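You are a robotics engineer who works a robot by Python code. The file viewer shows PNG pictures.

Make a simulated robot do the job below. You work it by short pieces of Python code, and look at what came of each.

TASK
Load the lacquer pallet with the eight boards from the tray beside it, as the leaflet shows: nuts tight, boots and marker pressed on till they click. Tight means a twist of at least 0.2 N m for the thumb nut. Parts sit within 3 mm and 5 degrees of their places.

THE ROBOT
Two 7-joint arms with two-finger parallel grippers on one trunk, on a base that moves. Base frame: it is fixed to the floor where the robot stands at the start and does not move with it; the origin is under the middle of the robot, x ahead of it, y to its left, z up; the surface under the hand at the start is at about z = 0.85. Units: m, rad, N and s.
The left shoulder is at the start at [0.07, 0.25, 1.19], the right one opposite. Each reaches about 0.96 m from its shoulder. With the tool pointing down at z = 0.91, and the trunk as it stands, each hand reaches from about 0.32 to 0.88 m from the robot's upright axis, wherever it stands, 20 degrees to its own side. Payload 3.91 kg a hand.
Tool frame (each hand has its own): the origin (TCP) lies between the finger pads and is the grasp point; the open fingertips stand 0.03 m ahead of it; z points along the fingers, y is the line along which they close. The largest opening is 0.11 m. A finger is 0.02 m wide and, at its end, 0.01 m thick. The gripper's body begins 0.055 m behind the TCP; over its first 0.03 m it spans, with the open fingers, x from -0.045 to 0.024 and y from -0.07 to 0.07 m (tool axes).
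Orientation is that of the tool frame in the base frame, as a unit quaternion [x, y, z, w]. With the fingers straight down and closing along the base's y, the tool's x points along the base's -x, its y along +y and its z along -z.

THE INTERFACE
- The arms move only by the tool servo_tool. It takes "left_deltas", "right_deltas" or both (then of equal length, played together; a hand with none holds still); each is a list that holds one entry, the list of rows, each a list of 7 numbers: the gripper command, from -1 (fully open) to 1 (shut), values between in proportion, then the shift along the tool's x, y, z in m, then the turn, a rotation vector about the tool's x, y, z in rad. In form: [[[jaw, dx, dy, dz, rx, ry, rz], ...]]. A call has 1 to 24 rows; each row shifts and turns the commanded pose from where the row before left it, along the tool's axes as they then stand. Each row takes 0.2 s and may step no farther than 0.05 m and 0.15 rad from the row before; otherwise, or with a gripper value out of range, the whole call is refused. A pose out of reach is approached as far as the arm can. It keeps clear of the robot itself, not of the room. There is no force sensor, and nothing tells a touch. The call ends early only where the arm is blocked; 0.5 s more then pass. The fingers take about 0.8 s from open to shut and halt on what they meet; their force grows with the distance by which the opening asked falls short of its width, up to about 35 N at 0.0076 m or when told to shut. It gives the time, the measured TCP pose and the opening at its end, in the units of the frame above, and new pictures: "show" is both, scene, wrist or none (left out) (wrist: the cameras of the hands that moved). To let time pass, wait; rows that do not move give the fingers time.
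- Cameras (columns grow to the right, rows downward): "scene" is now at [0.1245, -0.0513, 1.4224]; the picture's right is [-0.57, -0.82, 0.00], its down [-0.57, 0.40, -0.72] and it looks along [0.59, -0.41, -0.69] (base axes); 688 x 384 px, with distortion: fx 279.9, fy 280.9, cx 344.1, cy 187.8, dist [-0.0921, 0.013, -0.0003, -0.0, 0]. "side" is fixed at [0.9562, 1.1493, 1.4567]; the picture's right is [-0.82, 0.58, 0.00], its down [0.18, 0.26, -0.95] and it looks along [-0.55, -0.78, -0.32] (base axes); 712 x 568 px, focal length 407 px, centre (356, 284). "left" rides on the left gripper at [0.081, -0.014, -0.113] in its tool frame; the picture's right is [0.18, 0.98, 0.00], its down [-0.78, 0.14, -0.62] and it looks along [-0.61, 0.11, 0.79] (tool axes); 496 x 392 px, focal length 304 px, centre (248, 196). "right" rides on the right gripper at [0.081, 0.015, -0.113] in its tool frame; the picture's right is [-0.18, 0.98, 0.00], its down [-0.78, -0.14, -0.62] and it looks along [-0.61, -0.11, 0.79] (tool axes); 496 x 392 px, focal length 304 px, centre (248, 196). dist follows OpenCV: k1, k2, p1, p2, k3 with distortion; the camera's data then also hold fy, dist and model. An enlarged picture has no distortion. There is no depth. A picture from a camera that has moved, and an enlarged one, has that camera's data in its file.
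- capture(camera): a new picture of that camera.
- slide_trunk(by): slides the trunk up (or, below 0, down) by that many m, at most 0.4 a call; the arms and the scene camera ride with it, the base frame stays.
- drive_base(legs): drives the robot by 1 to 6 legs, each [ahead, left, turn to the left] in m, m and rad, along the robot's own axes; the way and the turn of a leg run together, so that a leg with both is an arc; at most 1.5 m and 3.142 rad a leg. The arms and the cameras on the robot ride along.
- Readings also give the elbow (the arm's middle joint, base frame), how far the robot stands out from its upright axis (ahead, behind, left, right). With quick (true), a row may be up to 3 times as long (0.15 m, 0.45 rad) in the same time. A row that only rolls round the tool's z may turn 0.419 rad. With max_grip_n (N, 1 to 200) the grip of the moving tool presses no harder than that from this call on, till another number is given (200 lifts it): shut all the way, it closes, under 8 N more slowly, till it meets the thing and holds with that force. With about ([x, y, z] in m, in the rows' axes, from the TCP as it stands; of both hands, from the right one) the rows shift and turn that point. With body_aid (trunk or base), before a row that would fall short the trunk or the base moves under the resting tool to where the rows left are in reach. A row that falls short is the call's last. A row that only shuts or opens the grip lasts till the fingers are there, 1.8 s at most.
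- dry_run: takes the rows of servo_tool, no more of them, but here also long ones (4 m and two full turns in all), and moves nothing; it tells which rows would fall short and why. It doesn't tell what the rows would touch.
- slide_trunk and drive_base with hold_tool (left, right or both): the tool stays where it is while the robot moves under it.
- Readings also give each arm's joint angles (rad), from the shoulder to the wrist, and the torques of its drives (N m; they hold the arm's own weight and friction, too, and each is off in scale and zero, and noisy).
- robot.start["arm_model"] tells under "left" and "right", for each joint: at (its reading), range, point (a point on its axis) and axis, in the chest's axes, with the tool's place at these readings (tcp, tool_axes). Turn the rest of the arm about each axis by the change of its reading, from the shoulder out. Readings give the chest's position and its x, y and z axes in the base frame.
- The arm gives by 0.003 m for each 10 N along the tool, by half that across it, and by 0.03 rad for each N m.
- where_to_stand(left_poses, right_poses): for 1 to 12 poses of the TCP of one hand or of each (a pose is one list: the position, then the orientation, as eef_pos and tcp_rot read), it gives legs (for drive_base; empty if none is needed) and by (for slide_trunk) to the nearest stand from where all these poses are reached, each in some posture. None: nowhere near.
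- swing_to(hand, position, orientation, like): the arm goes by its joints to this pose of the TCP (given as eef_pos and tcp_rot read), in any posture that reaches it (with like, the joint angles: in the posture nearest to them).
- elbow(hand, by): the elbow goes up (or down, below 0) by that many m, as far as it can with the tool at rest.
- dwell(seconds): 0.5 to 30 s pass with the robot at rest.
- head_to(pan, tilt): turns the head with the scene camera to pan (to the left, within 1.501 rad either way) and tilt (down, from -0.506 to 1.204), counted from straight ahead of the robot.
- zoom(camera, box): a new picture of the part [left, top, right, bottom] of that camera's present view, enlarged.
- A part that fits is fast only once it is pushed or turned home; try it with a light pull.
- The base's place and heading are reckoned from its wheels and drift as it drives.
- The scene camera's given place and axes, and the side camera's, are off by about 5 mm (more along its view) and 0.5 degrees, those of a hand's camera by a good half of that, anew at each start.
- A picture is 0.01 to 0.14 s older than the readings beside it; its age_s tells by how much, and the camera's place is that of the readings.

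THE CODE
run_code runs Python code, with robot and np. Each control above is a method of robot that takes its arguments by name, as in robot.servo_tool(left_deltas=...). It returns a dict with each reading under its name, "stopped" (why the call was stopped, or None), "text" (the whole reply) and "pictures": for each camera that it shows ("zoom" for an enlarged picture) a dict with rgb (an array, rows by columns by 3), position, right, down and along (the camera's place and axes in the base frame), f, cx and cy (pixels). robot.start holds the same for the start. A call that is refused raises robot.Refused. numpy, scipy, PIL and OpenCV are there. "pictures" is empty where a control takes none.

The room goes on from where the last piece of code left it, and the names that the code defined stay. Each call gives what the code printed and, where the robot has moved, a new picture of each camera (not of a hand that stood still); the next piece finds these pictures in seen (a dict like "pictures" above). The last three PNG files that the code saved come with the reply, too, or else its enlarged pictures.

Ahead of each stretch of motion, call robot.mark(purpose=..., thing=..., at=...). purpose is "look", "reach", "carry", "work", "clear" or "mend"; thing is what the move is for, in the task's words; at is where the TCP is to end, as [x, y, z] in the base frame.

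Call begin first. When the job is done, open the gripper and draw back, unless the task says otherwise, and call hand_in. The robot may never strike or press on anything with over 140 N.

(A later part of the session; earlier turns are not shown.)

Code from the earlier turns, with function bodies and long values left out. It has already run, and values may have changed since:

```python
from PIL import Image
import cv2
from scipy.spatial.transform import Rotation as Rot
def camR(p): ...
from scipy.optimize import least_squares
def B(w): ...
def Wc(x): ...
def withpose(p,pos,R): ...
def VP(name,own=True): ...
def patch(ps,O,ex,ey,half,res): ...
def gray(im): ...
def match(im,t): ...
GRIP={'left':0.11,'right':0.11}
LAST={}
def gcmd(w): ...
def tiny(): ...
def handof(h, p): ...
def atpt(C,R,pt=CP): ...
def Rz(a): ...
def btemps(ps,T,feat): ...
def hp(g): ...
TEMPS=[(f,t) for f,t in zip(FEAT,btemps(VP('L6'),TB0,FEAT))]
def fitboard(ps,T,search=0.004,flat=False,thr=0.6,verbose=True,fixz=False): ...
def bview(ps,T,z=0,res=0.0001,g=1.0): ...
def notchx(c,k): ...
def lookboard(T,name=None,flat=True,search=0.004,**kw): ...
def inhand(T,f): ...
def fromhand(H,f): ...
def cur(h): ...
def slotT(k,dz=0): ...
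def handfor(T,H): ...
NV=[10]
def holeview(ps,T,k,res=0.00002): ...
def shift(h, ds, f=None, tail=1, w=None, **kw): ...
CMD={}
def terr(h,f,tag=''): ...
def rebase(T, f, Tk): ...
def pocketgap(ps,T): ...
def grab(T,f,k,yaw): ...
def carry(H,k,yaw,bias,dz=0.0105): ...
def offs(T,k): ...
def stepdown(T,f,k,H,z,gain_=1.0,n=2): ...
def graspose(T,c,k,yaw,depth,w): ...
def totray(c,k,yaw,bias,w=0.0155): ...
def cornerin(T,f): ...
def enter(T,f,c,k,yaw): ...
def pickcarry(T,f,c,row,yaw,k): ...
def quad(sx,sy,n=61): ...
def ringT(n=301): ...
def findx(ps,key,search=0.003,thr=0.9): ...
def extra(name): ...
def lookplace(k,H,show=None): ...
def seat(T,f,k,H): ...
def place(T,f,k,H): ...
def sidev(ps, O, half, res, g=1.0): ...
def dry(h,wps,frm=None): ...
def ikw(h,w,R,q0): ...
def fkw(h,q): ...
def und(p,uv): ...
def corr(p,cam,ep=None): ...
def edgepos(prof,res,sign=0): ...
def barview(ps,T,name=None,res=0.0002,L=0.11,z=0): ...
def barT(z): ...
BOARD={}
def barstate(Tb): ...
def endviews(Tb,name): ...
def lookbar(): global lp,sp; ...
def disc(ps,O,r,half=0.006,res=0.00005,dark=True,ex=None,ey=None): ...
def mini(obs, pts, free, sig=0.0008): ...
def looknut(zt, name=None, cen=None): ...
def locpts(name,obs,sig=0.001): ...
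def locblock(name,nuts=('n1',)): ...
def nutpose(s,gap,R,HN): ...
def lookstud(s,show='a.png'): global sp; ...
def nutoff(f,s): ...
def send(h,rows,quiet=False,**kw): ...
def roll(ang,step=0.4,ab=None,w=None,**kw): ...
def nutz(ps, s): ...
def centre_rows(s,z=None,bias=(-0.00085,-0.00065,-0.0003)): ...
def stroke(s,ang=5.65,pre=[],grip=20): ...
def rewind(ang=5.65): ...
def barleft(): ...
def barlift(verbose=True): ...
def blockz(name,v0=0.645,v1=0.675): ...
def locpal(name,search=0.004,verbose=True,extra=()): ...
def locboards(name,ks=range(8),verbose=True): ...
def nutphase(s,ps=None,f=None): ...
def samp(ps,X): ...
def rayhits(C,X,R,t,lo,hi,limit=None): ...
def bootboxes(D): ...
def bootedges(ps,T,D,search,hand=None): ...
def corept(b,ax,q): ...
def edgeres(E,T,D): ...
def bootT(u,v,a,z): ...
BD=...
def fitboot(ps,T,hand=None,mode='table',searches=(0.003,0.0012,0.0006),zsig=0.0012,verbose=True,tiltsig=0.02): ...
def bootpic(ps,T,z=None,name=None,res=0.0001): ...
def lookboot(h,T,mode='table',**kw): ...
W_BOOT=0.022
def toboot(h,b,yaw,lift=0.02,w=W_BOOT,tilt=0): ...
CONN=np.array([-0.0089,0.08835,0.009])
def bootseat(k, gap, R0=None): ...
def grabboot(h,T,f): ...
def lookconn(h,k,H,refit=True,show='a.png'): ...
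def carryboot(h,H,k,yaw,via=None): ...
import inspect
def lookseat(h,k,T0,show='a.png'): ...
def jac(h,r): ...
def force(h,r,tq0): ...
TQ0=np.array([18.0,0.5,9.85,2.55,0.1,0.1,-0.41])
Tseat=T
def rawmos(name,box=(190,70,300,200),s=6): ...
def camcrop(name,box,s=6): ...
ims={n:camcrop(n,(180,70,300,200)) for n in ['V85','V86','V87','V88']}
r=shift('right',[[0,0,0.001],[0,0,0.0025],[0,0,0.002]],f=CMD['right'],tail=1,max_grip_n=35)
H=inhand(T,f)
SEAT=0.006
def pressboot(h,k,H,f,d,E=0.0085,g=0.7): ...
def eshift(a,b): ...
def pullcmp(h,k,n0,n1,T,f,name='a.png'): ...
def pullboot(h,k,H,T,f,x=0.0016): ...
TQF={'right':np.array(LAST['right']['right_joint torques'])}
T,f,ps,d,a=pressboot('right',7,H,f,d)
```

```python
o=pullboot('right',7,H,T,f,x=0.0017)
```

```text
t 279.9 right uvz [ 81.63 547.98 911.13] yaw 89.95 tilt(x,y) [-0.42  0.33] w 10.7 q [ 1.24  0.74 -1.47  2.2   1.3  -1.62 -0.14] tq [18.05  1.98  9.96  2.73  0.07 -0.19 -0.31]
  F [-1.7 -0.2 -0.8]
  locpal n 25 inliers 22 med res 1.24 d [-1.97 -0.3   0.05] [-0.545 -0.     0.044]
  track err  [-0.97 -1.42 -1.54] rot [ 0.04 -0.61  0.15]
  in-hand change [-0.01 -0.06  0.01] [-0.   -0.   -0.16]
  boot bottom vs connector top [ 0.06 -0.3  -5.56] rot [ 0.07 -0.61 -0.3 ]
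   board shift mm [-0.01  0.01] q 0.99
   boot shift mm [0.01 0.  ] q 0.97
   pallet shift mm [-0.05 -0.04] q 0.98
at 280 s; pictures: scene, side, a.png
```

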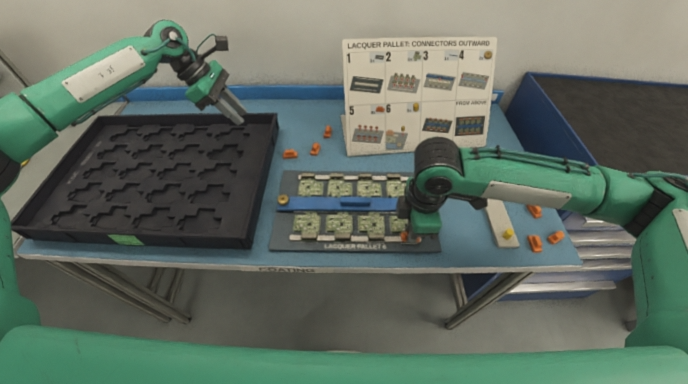

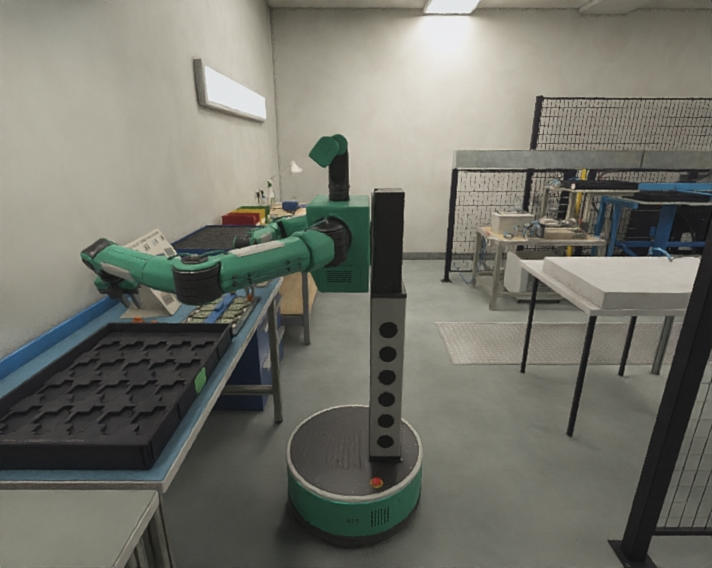

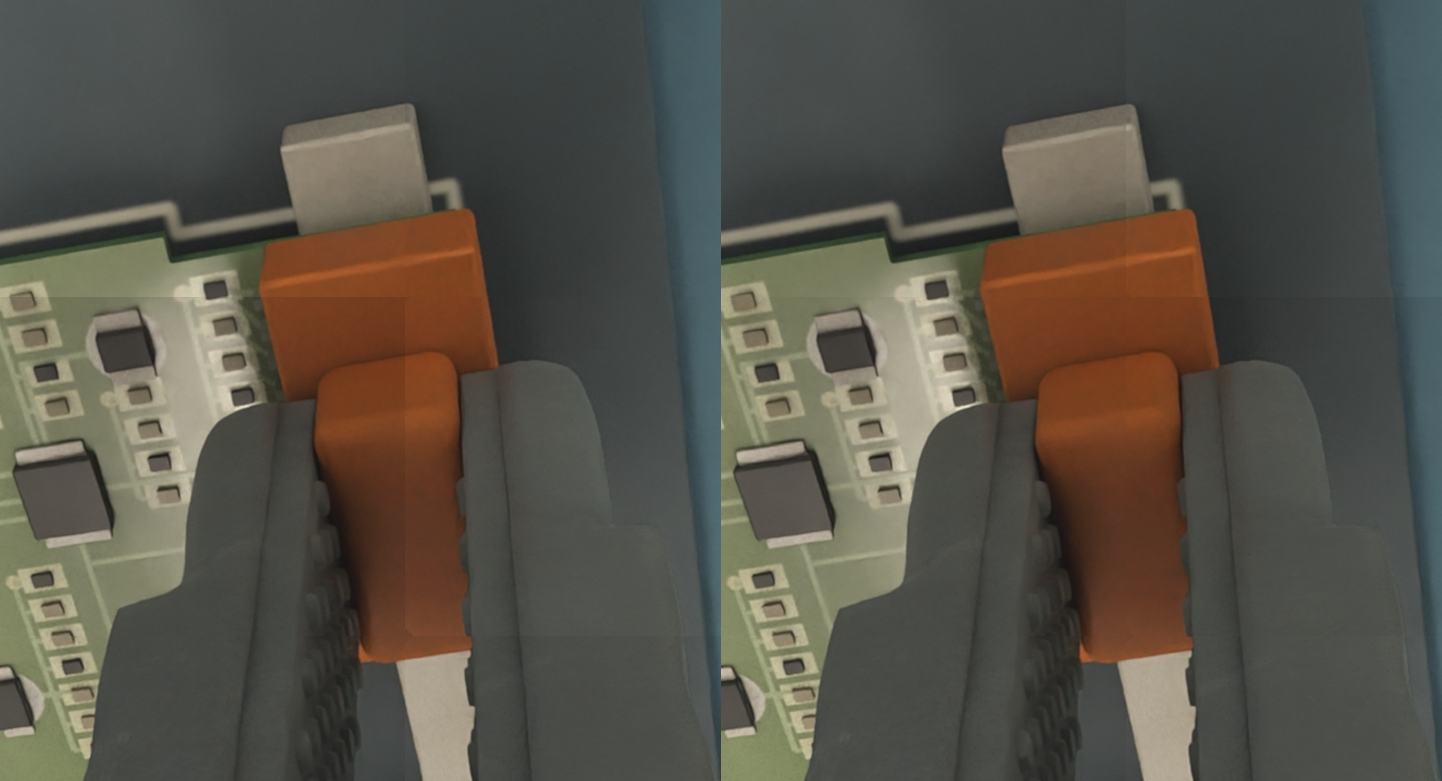

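```python
def morepull(h,k,H,T,f,n0,x):
    r=shift(h,[[0,0,x]],f=CMD[h],tail=1);print('  F',force(h,r,TQF[h]).round(1))
    o=lookconn(h,k,H,show=None);return pullcmp(h,k,n0,'V%d'%NV[0],T,f)
n0='V%d'%(NV[0]-1)
o=morepull('right',7,H,T,f,n0,0.0008)
```

```text
t 280.4 right uvz [ 80.04 546.88 910.95] yaw 90.00 tilt(x,y) [-0.54  0.37] w 10.7 q [ 1.24  0.74 -1.47  2.2   1.31 -1.62 -0.14] tq [19.41  1.81 10.66  3.22  0.22 -0.45 -0.32]
  F [-2.6  0.7 -4.6]
  locpal n 25 inliers 22 med res 1.06 d [-0.37  0.81  0.46] [-0.577 -0.003  0.043]
  track err  [-0.92 -1.37 -2.13] rot [-0.07 -0.67  0.2 ]
  in-hand change [-0.   -0.07  0.02] [-0.01 -0.   -0.15]
  boot bottom vs connector top [ 0.15 -0.32 -5.35] rot [-0.04 -0.66 -0.24]
   board shift mm [-0.01  0.02] q 0.99
   boot shift mm [0. 0.] q 0.99
   pallet shift mm [-0.14 -0.09] q 0.98
at 280 s; pictures: scene, side, a.png
```

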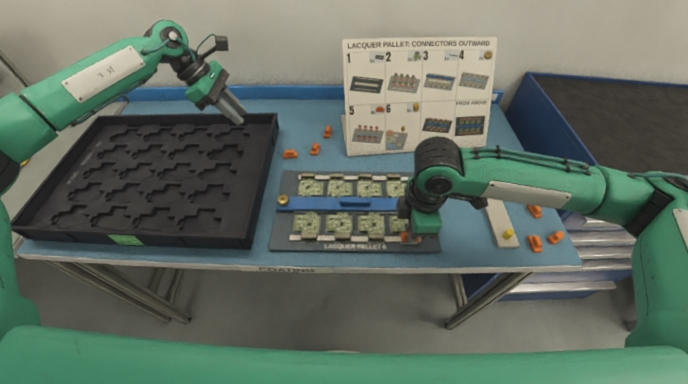

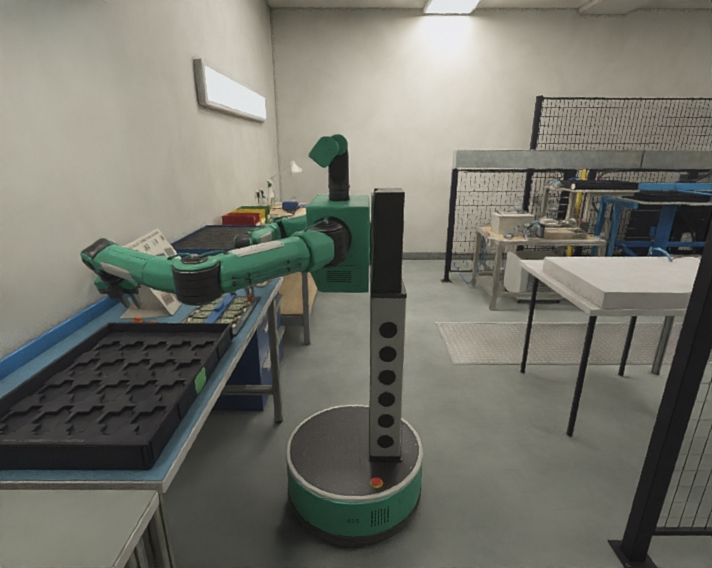

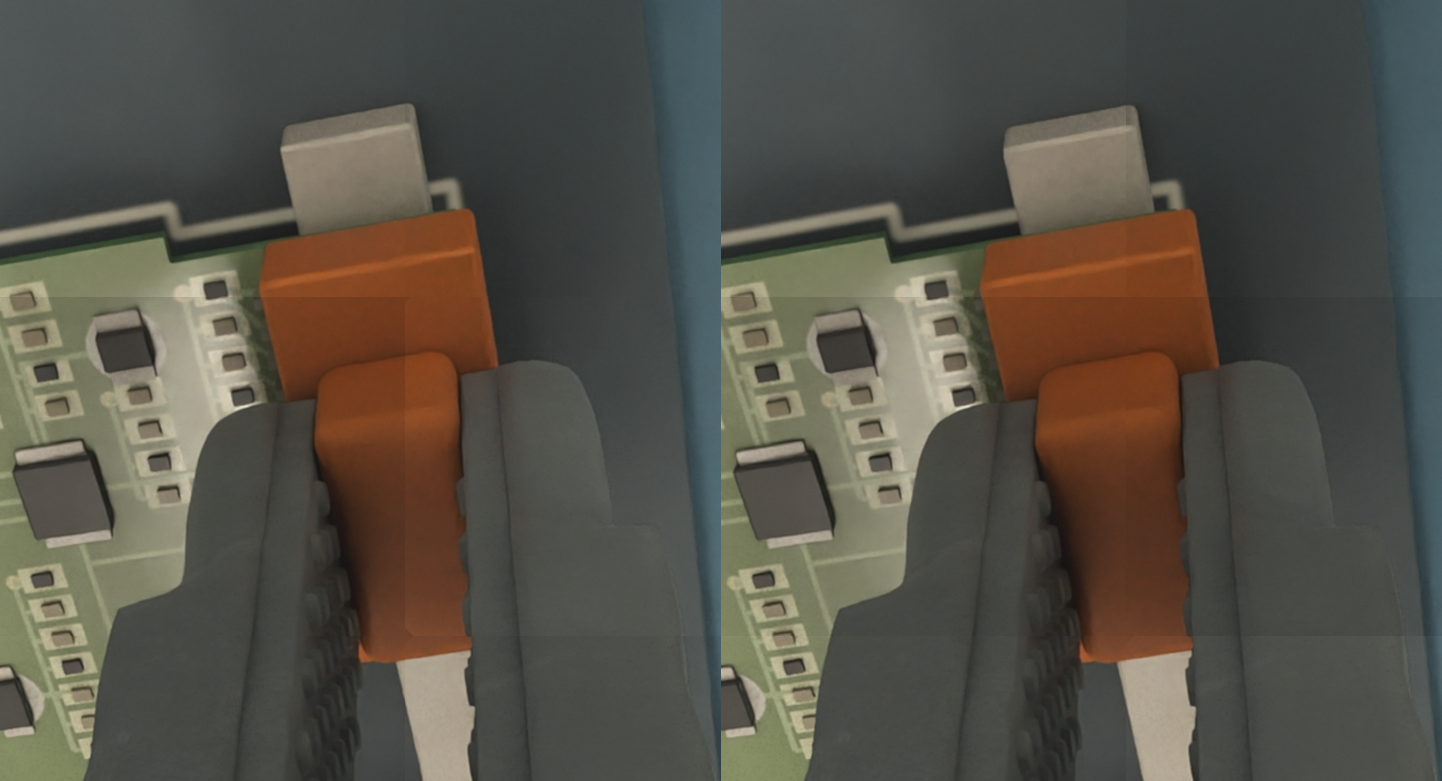

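```python
def letboot(h,w=W_BOOT):
    robot.mark(purpose="clear",thing="let go of the seated boot",at=list(CMD[h][0]))
    GRIP[h]=w;r=send(h,[[gcmd(w),0,0,0,0,0,0]],quiet=True)
    if r[h+'_grip_width']<0.017: r=send(h,[[gcmd(w),0,0,0,0,0,0]],quiet=True)
    print('  opened',r[h+'_grip_width']);assert r[h+'_grip_width']>0.017
letboot('right')
T,f=toboot('right','D',105)
```

```text
opened 0.0215
t 283.7 right uvz [304.01 770.35 892.67] yaw 104.69 tilt(x,y) [0.05 0.1 ] w 21.5 q [ 1.3   0.87 -1.42  1.46  1.4  -1.49 -1.26] tq [22.25  2.48 10.91  1.83  0.01  0.17 -0.35]
  boot n 75 med 0.21 [302.3  772.49 849.62] [15. -0. -0.]
  boot in tool [-1.2  -2.47 43.04] [ -0.32  -0.1  179.95]
at 284 s; pictures: scene, right, side, a.png
```

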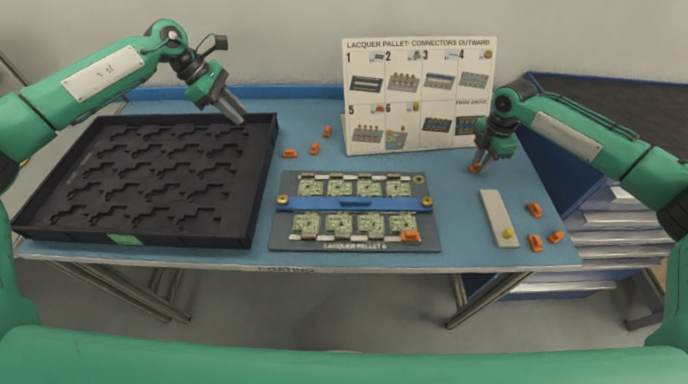

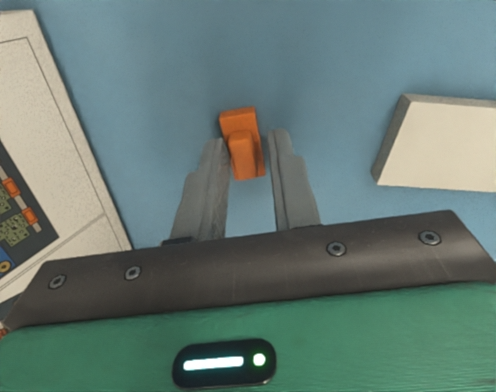

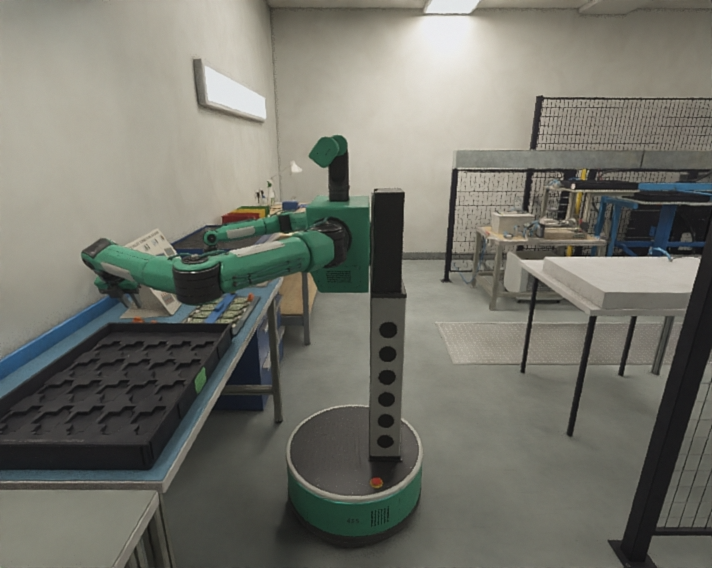

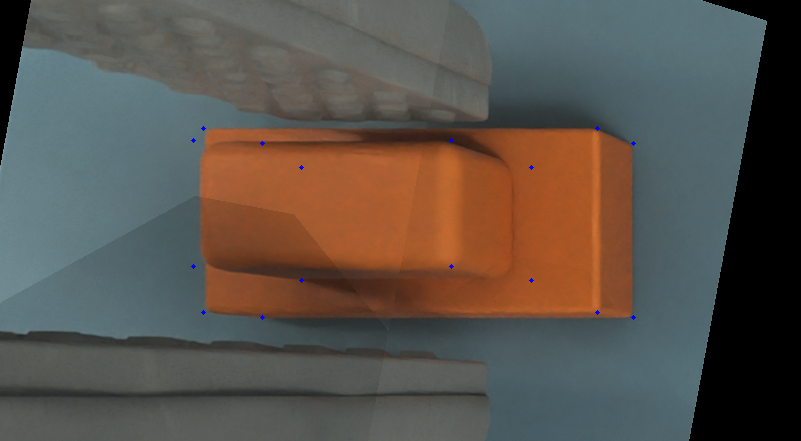

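```python
H=grabboot('right',T,f)
k=3
T,f,ps,d,a=carryboot('right',H,k,90)
```

```text
t 284.4 right uvz [302.96 771.52 890.25] yaw 105.12 tilt(x,y) [-0.12  0.23] w 10.6 q [ 1.3   0.86 -1.42  1.45  1.4  -1.49 -1.27] tq [21.93  2.17 10.66  2.34  0.07  0.2  -0.3 ]
  boot n 40 med 0.13 [303.36 771.56 850.36] [15.12 -0.   -0.  ]
  boot in tool [ 0.23 -0.01 39.89] [  -0.     -0.23 -179.88]
t 287.1 right uvz [ 62.31 724.57 916.96] yaw 89.97 tilt(x,y) [-0.08  0.3 ] w 10.6 q [ 1.33  0.53 -1.44  1.64  1.36 -1.59 -0.5 ] tq [24.28 -0.95 10.82  2.06  0.16  0.05 -0.38]
  locpal n 38 inliers 32 med res 2.05 d [-0.76  0.66  0.1 ] [-0.046 -0.06   0.061]
  track err  [-1.1  -0.43 -2.29] rot [ 0.11 -0.08 -0.03]
  in-hand change [ 0.1   0.08 -0.14] [-0.05 -0.01  0.09]
  boot bottom vs connector top [-0.55 -0.74  0.85] rot [ 0.06 -0.09  0.07]
at 287 s; pictures: scene, right, side, a.png
```

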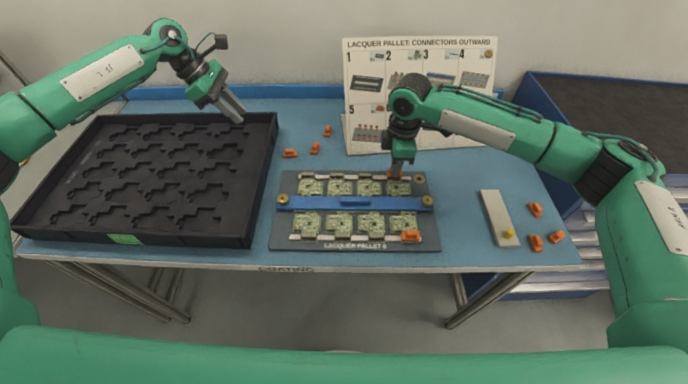

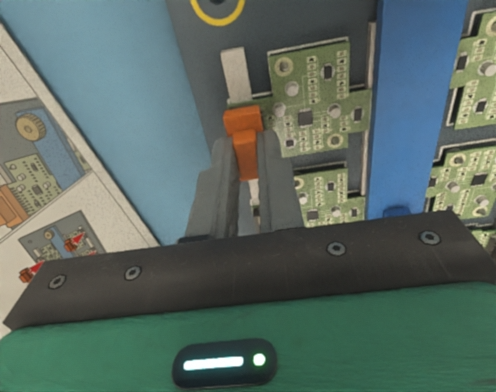

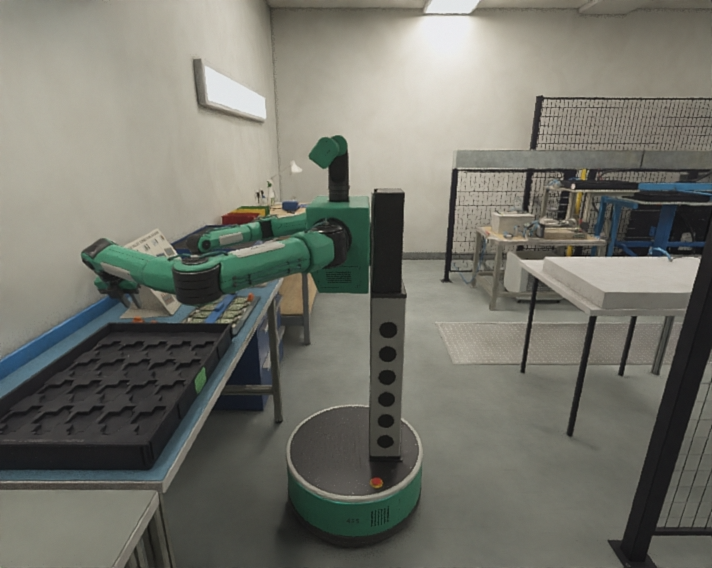

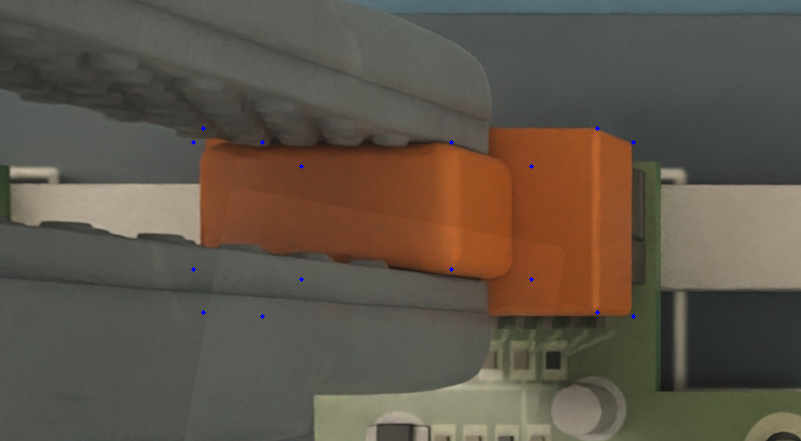

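```python
def refitk(n,k,update=True):
    ps=VP(n);Tb=BOARD[k];P=[];D=[]
    for (x,y),tm in TEMPS:
        O=Tb[1]+Tb[0]@[x,y,0]
        im=patch(ps,O,Tb[0][:,0],Tb[0][:,1],(0.0042+0.0015,0.0036+0.0015),0.0001)
        if (im.max(2)==0).mean()>0.3: continue
        o,s=match(hp(gray(im)),hp(tm))
        if s>0.65: P.append([x,y]);D.append(o*0.0001)
    P=np.array(P);D=np.array(D)
    if len(P)<3: print('  board',k,'few',len(P));return
    c=CONN[:2];fn=lambda x:np.r_[((x[:2]+x[2]*np.c_[-(P-c)[:,1],(P-c)[:,0]])-D).ravel()/0.0001,x[2]/0.01]
    s=least_squares(fn,np.zeros(3),loss='soft_l1',x_scale=1e-3);x=s.x
    print('  board',k,'n',len(P),'conn moved',(Wc(Tb[0]@np.r_[x[:2],0])*1000).round(2)[:2],'turn %.2f'%np.degrees(x[2]),'res %.2f'%(np.median(np.abs(s.fun[:-1]))*0.1))
    if update:
        R=Tb[0]@Rz(np.degrees(x[2]));BOARD[k]=(R,Tb[1]+Tb[0]@np.r_[c+x[:2],0]-R@np.r_[c,0])
for j in (3,2,7,6): refitk('V%d'%NV[0],j,False)
for j in (7,6): refitk('V90',j,False)
```

```text
board 3 n 13 conn moved [0.03 0.03] turn -0.02 res 0.04
  board 2 n 9 conn moved [ 0.11 -0.21] turn -0.04 res 0.03
  board 7 n 3 conn moved [-0.93  0.05] turn -0.76 res 0.09
  board 6 n 7 conn moved [-0.08  0.06] turn -0.06 res 0.04
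  board 7 n 12 conn moved [-0.13  0.06] turn -0.13 res 0.04
  board 6 few 0
at 287 s; pictures: none, as the robot has not moved
```

```python
def slipboot(h,k,H,f,d,g=0.85):
    TQF[h]=np.array(LAST[h][h+'_joint torques'])
    robot.mark(purpose="carry",thing="boot onto its connector",at=list(f[0]-[0,0,d[2]+0.003]))
    e=Wc(f[0]-CMD[h][0])[2];tot=d[2]+0.0028-min(e,0)*0.6;first=np.clip(d[2]-0.0015,0,0.0015)
    r=shift(h,[[-g*d[0],-g*d[1],-first],[0,0,-(tot-first)*0.35],[0,0,-(tot-first)*0.65]],f=CMD[h],tail=0)
    print('  F',force(h,r,TQF[h]).round(1))
    return lookconn(h,k,H,show=None)
def pressboot(h,k,H,f,d,E=0.0085):
    e=Wc(f[0]-CMD[h][0])[2];tot=d[2]+SEAT+E-e
    robot.mark(purpose="work",thing="press boot onto its connector till it clicks",at=list(f[0]-[0,0,d[2]+SEAT]))
    n=int(np.ceil(tot/0.003));r=shift(h,[[0,0,-tot/n]]*n,f=CMD[h],tail=1)
    print('  F',force(h,r,TQF[h]).round(1))
    return lookconn(h,k,H,show=None)
H=inhand(T,f)
T,f,ps,d,a=slipboot('right',k,H,f,d)
if d[2]<-0.0012:
    T,f,ps,d,a=pressboot('right',k,H,f,d)
    n0='V%d'%NV[0]
    if d[2]<-0.0052: o=pullboot('right',k,H,T,f,x=0.0022)
tiny() if d[2]>-0.0052 else None
```

```text
t 288.0 right uvz [ 63.2  724.93 912.49] yaw 90.06 tilt(x,y) [-0.1  0.2] w 10.6 q [ 1.32  0.53 -1.44  1.64  1.36 -1.59 -0.5 ] tq [23.32  0.03 11.08  2.13  0.06  0.07 -0.43]
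  F [-0.6 -0.2  0.7]
  locpal n 34 inliers 26 med res 1.89 d [-0.9   0.94  0.05] [-0.061 -0.03   0.028]
  track err  [-0.76 -0.41 -1.82] rot [ 0.07 -0.01  0.02]
  in-hand change [ 0.04 -0.01 -0.08] [-0.03 -0.01 -0.02]
  boot bottom vs connector top [ 0.25 -0.11 -3.63] rot [-0.   -0.03  0.1 ]
t 289.3 right uvz [ 63.23 724.22 910.43] yaw 90.07 tilt(x,y) [0.17 0.22] w 10.6 q [ 1.32  0.53 -1.44  1.63  1.35 -1.58 -0.51] tq [12.03 -0.02  3.07  1.47  0.29  0.31 -0.38]
  F [ 0.8  0.6 21.5]
  locpal n 29 inliers 23 med res 2.05 d [-1.21  1.8  -0.45] [-0.002 -0.035  0.005]
  track err  [-1.13 -0.29  8.37] rot [0.31 0.02 0.02]
  in-hand change [ 0.02  0.01 -0.09] [-0.04 -0.01  0.01]
  boot bottom vs connector top [-0.16  0.16 -6.12] rot [ 0.23 -0.    0.12]
t 290.4 right uvz [ 63.36 724.19 910.49] yaw 90.07 tilt(x,y) [0.13 0.17] w 10.6 q [ 1.32  0.53 -1.44  1.64  1.35 -1.58 -0.5 ] tq [22.7   0.46 10.78  3.3   0.41 -0.38 -0.29]
  F [-1.7  3.1 -0.1]
  locpal n 29 inliers 25 med res 2.70 d [-1.25  1.89 -0.38] [ 0.    -0.027  0.006]
  track err  [-1.05 -0.24 -2.08] rot [0.27 0.07 0.01]
  in-hand change [ 0.02 -0.   -0.1 ] [-0.04 -0.01 -0.06]
  boot bottom vs connector top [-0.11  0.19 -5.99] rot [0.19 0.04 0.05]
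   board shift mm [0. 0.] q 0.98
   boot shift mm [ 0.01 -0.  ] q 0.98
   pallet shift mm [-0.    0.02] q 0.99
at 290 s; pictures: scene, right, side, a.png
```

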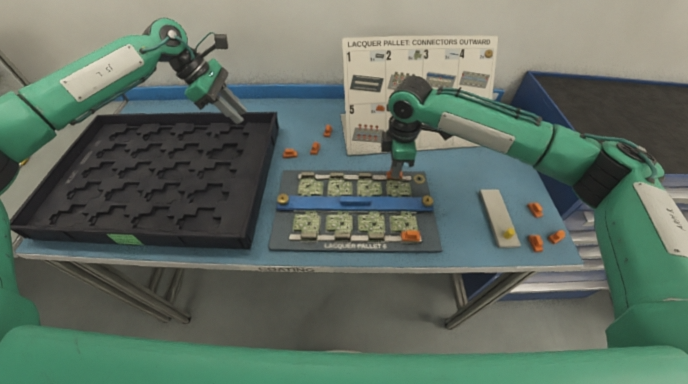

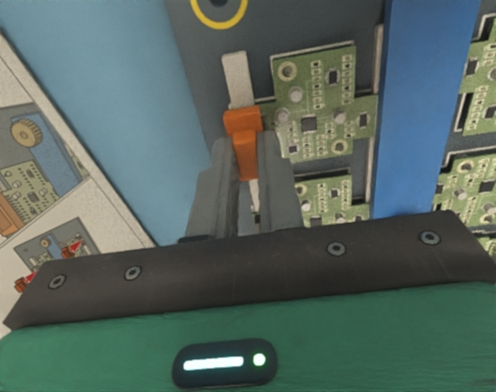

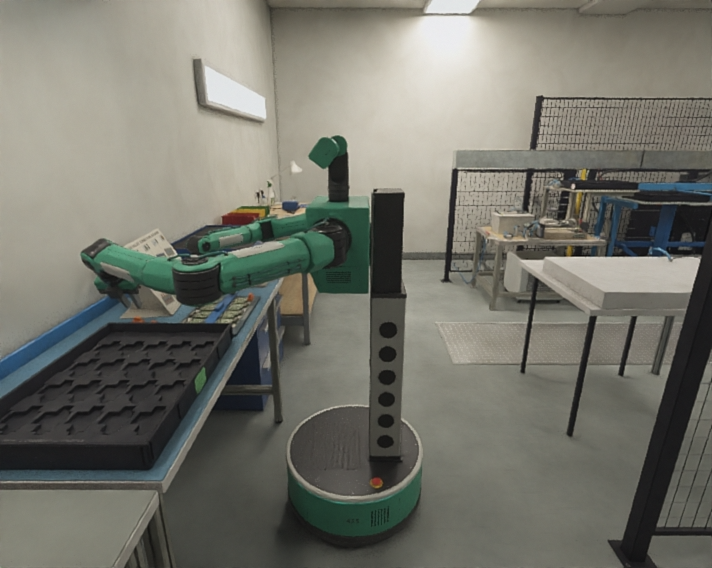

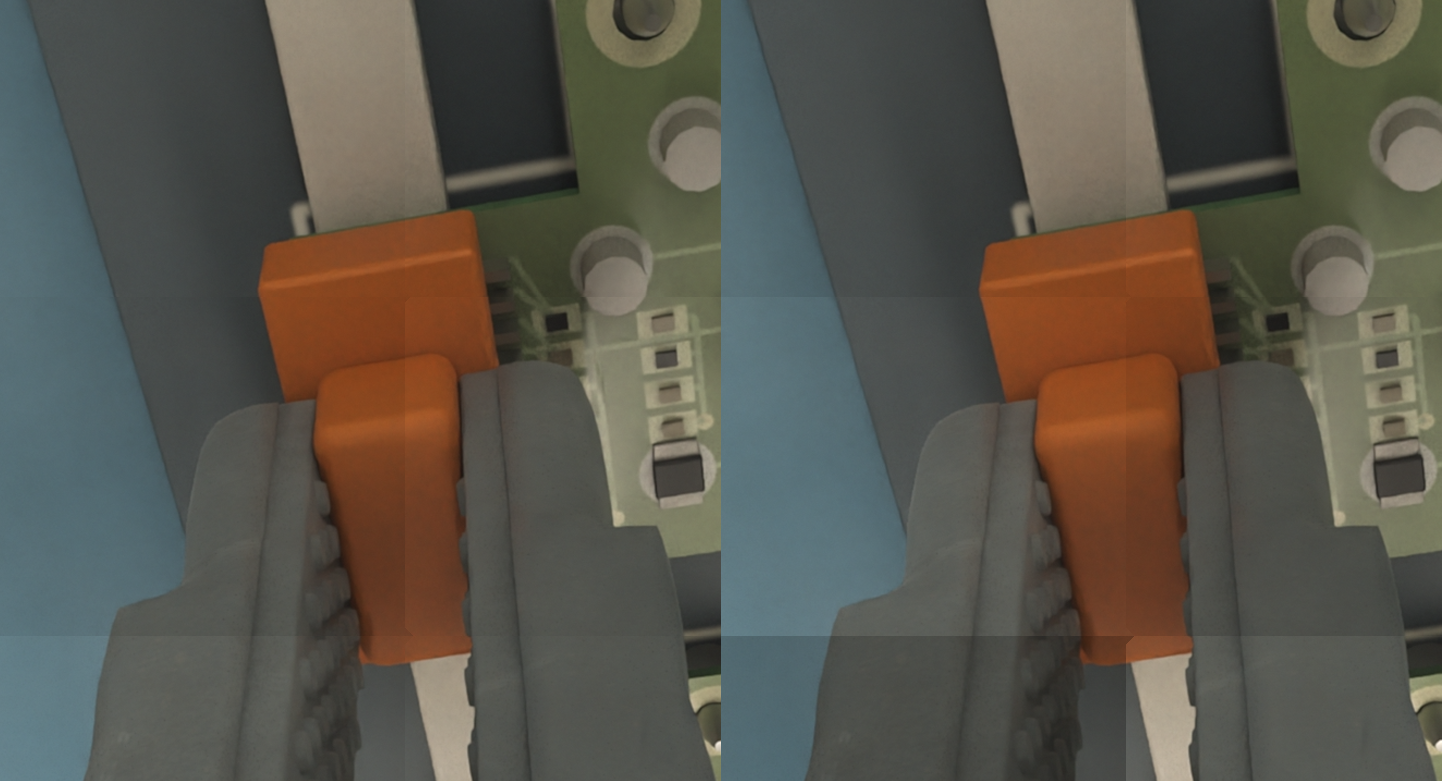

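```python
o=morepull('right',k,H,T,f,n0,0.0012)
```

```text
t 290.9 right uvz [ 63.48 724.24 910.51] yaw 90.02 tilt(x,y) [0.13 0.16] w 10.6 q [ 1.32  0.53 -1.44  1.64  1.35 -1.58 -0.5 ] tq [23.96  0.06 10.88  3.24  0.44 -0.5  -0.36]
  F [-1.9  3.3 -1.7]
  locpal n 29 inliers 24 med res 2.87 d [-1.35  1.89 -0.44] [ 0.002 -0.022  0.035]
  track err  [-1.02 -0.25 -3.32] rot [ 0.26  0.08 -0.01]
  in-hand change [ 0.03  0.02 -0.1 ] [-0.04 -0.01  0.01]
  boot bottom vs connector top [-0.09  0.16 -6.02] rot [0.18 0.05 0.1 ]
   board shift mm [-0.01  0.  ] q 0.96
   boot shift mm [ 0. -0.] q 0.96
   pallet shift mm [-0.02  0.07] q 0.98
at 291 s; pictures: scene, side, a.png
```

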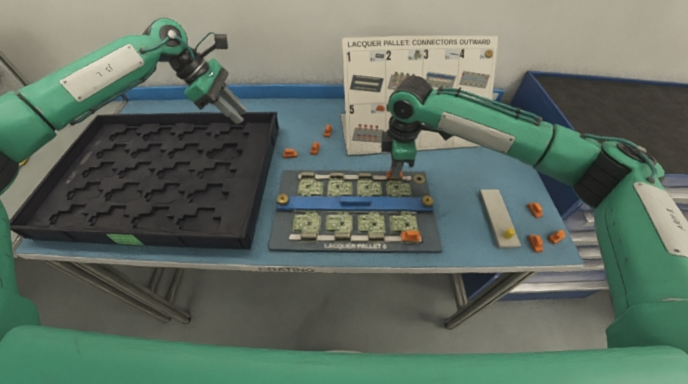

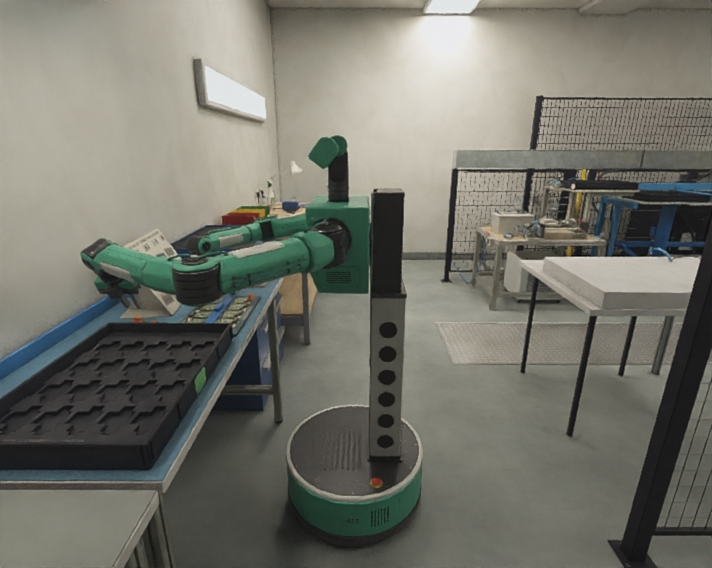

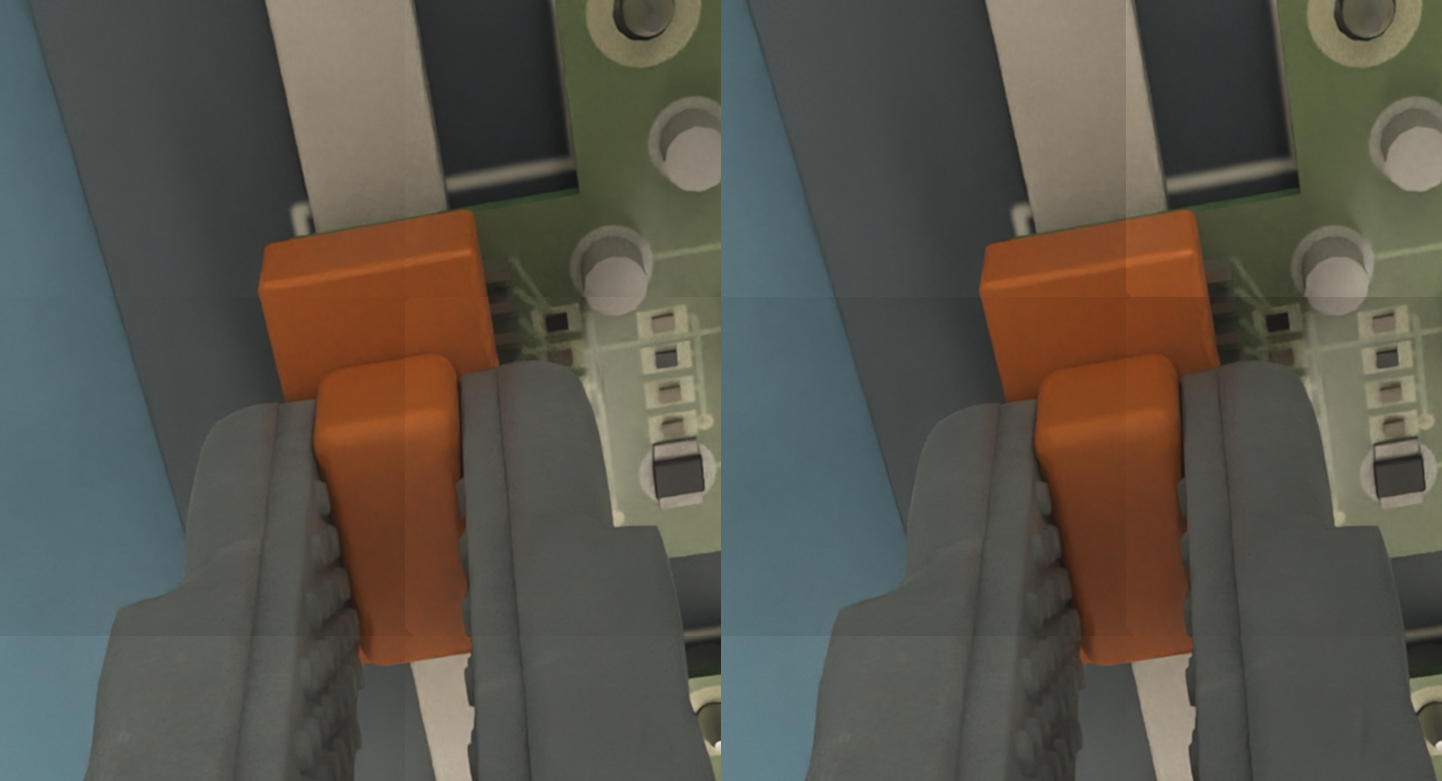

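```python
letboot('right')
T,f=toboot('right','E',12.7)
```

```text
opened 0.0215
t 295.3 right uvz [416.65 630.63 893.11] yaw 12.80 tilt(x,y) [-0.03  0.13] w 21.5 q [ 1.16  1.3  -1.36  1.8   1.42 -1.42  0.26] tq [14.28  5.3  10.95  2.    0.17  0.02 -0.36]
  boot n 79 med 0.16 [417.11 634.37 851.17] [102.76   0.     0.  ]
  boot in tool [-3.64 -1.31 41.93] [-179.96    0.13  179.97]
at 295 s; pictures: scene, right, side, a.png
```

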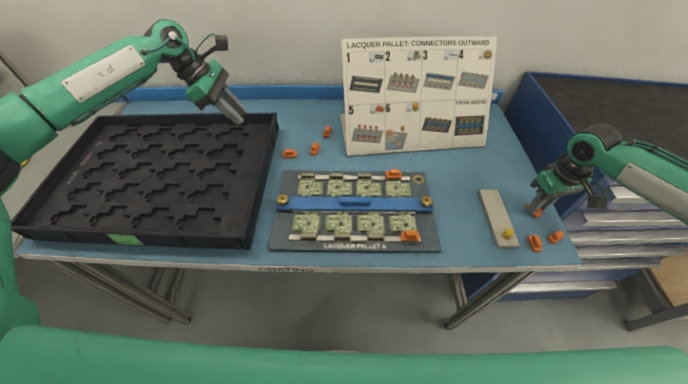

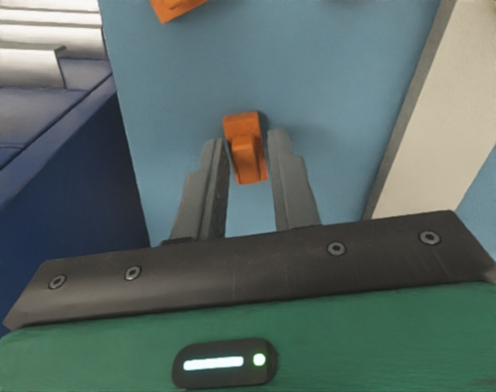

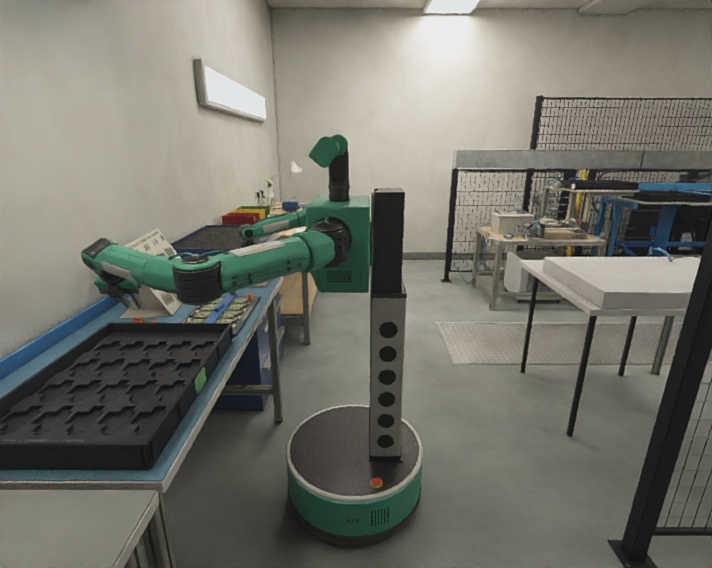

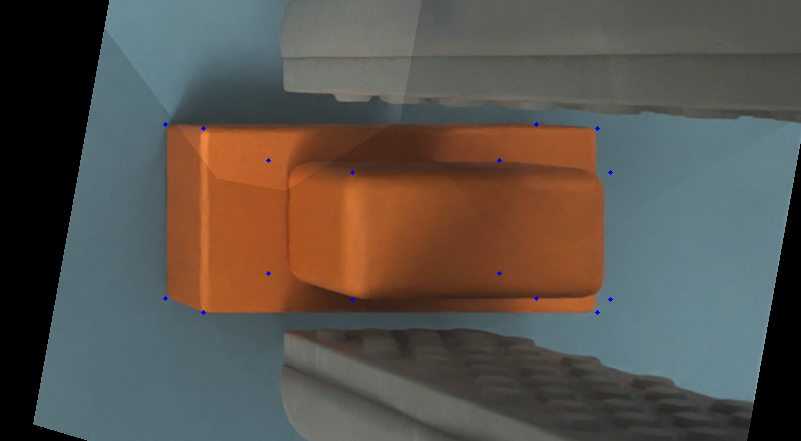

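```python
src=inspect.getsource(carryboot).replace('bootseat(k,0.003,','bootseat(k,0.004,').replace('return lookconn(h,k,H)','return look2(h,k,H)')
SRC_CARRY=src
def look2(h,k,H):
    T,f,ps,d,a=lookconn(h,k,H);refitk('V%d'%NV[0],k)
    S=bootseat(k,0,T[0]);d=Wc(T[1]-S[1]);a=np.degrees(Wc(Rot.from_matrix(T[0]@S[0].T).as_rotvec()));print('  refit d',(d*1000).round(2),'rot',a.round(2));return T,f,ps,d,a
exec(src)
H=grabboot('right',T,f)
k=2
T,f,ps,d,a=carryboot('right',H,k,90)
```

```text
t 296.0 right uvz [418.2  633.01 890.71] yaw 12.82 tilt(x,y) [-0.19  0.17] w 10.9 q [ 1.16  1.29 -1.36  1.79  1.42 -1.41  0.26] tq [13.15  6.12 11.    2.    0.09  0.11 -0.33]
  boot n 38 med 0.18 [418.   633.35 851.3 ] [102.71   0.     0.  ]
  boot in tool [-0.49 -0.02 39.41] [-179.88    0.17  179.81]
t 300.2 right uvz [ -9.35 724.04 918.37] yaw 90.35 tilt(x,y) [-0.42  0.02] w 10.9 q [ 1.34  0.38 -1.44  1.56  1.35 -1.61 -0.43] tq [24.28 -1.35 10.95  2.91  0.18  0.13 -0.43]
  locpal n 37 inliers 34 med res 1.39 d [-2.03  2.21  1.89] [-0.199 -0.014  0.078]
  track err  [-0.17  0.89  0.19] rot [-0.1  -0.01 -0.05]
  in-hand change [ 0.09  0.13 -0.14] [-0.04 -0.01  0.24]
  boot bottom vs connector top [0.33 0.4  4.33] rot [-0.14 -0.02  0.18]
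  board 2 n 13 conn moved [0.09 0.03] turn -0.09 res 0.06
  refit d [0.24 0.37 4.33] rot [-0.14 -0.02  0.27]
at 300 s; pictures: scene, right, side, a.png
```

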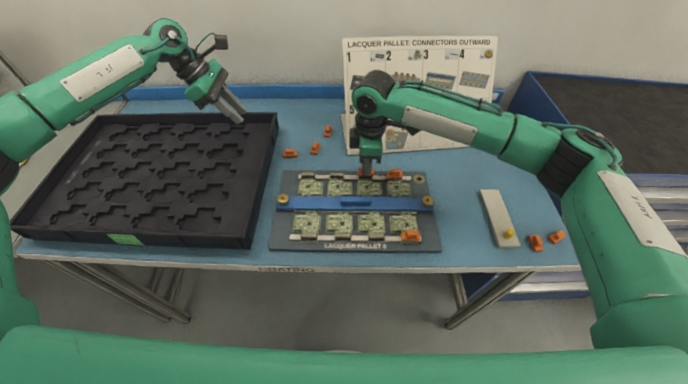

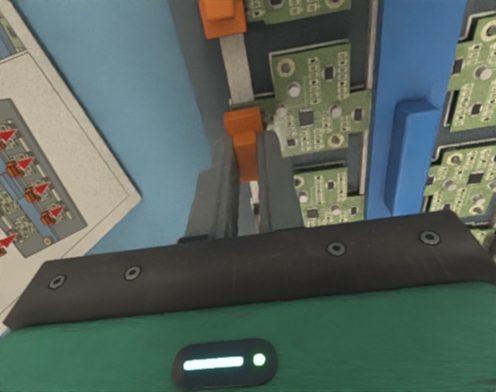

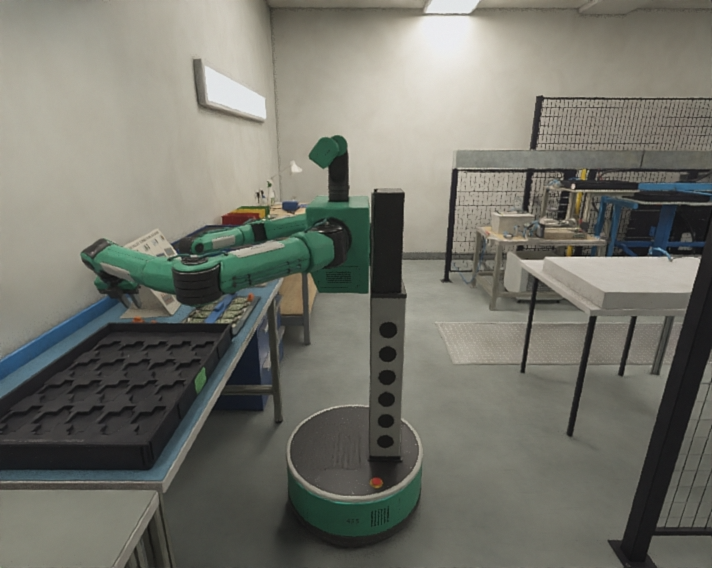

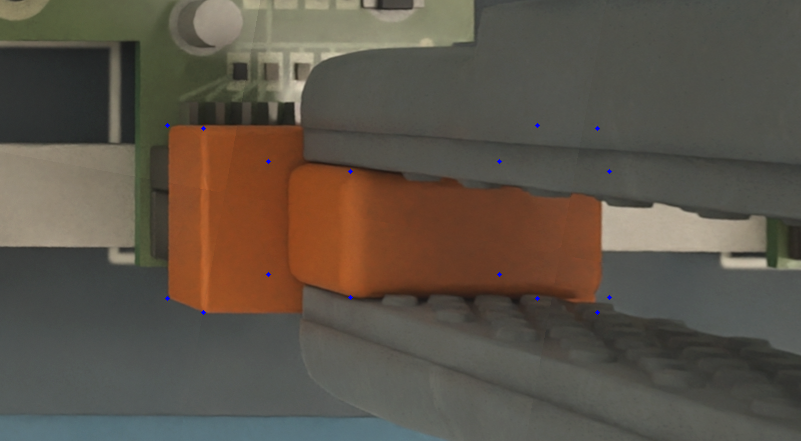

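```python
def fitit(h,k,T,f,d,g=0.7):
    global n0
    H=inhand(T,f);e1=Wc(f[0]-CMD[h][0])[2]
    T,f,ps,d,a=slipboot(h,k,H,f,d,g)
    if d[2]>-0.0012: print('not on');bootpic(ps,T,name='a.png');return H,T,f,d
    e2=Wc(f[0]-CMD[h][0])[2];ef=(e1+e2)/2
    T,f,ps,d,a=pressboot(h,k,H,f,d,E=0.0096+ef*0.6)
    n0='V%d'%NV[0]
    if d[2]>-0.0052: print('not home');bootpic(ps,T,name='a.png');return H,T,f,d
    pullboot(h,k,H,T,f,x=0.0016-ef);return H,T,f,d
H,T,f,d=fitit('right',k,T,f,d)
```

```text
t 301.3 right uvz [-10.96 724.51 913.15] yaw 90.34 tilt(x,y) [-0.26 -0.01] w 10.9 q [ 1.33  0.37 -1.45  1.56  1.35 -1.6  -0.43] tq [24.55 -1.68 10.68  2.31  0.05  0.18 -0.36]
  F [ 0.3 -1.   0.5]
  locpal n 31 inliers 27 med res 1.27 d [-0.16  1.54 -0.52] [ 0.004 -0.002  0.091]
  track err  [-0.06  0.69 -0.12] rot [-0.07  0.18 -0.06]
  in-hand change [ 0.05 -0.02 -0.06] [-0.03 -0.01 -0.01]
  boot bottom vs connector top [ 0.09 -0.05 -3.04] rot [-0.14  0.16  0.26]
t 302.5 right uvz [-11.25 725.12 908.92] yaw 90.34 tilt(x,y) [-0.07  0.11] w 10.9 q [ 1.32  0.37 -1.45  1.55  1.34 -1.6  -0.44] tq [14.23 -2.49  3.46  0.59 -0.01  0.67 -0.43]
  F [ 3.  -2.4 20.7]
  locpal n 28 inliers 25 med res 1.30 d [-0.11  0.95  0.94] [-0.011 -0.002  0.059]
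  track err  [-0.27  0.78  9.79] rot [ 0.13  0.04 -0.09]
  in-hand change [ 0.01 -0.03 -0.07] [-0.03 -0.01 -0.03]
  boot bottom vs connector top [-0.05  0.19 -5.83] rot [0.06 0.02 0.21]
t 303.6 right uvz [-10.64 723.69 909.71] yaw 90.45 tilt(x,y) [-0.19  0.31] w 10.9 q [ 1.32  0.37 -1.45  1.56  1.34 -1.6  -0.43] tq [25.65 -2.54 12.45  3.16  0.1   0.65 -0.34]
  F [ 2.4 -1.5 -2.2]
  locpal n 30 inliers 26 med res 1.35 d [-0.78  2.36  0.35] [-0.005 -0.031 -0.006]
  track err  [-0.36  0.89 -1.33] rot [ 0.04 -0.13 -0.04]
  in-hand change [ 0.02 -0.04 -0.07] [-0.03 -0.01 -0.05]
  boot bottom vs connector top [-0.02  0.24 -5.59] rot [-0.03 -0.16  0.24]
   board shift mm [0.05 0.01] q 0.96
   boot shift mm [0. 0.] q 0.92
   pallet shift mm [ 0.03 -0.04] q 0.98
at 304 s; pictures: scene, right, side, a.png
```

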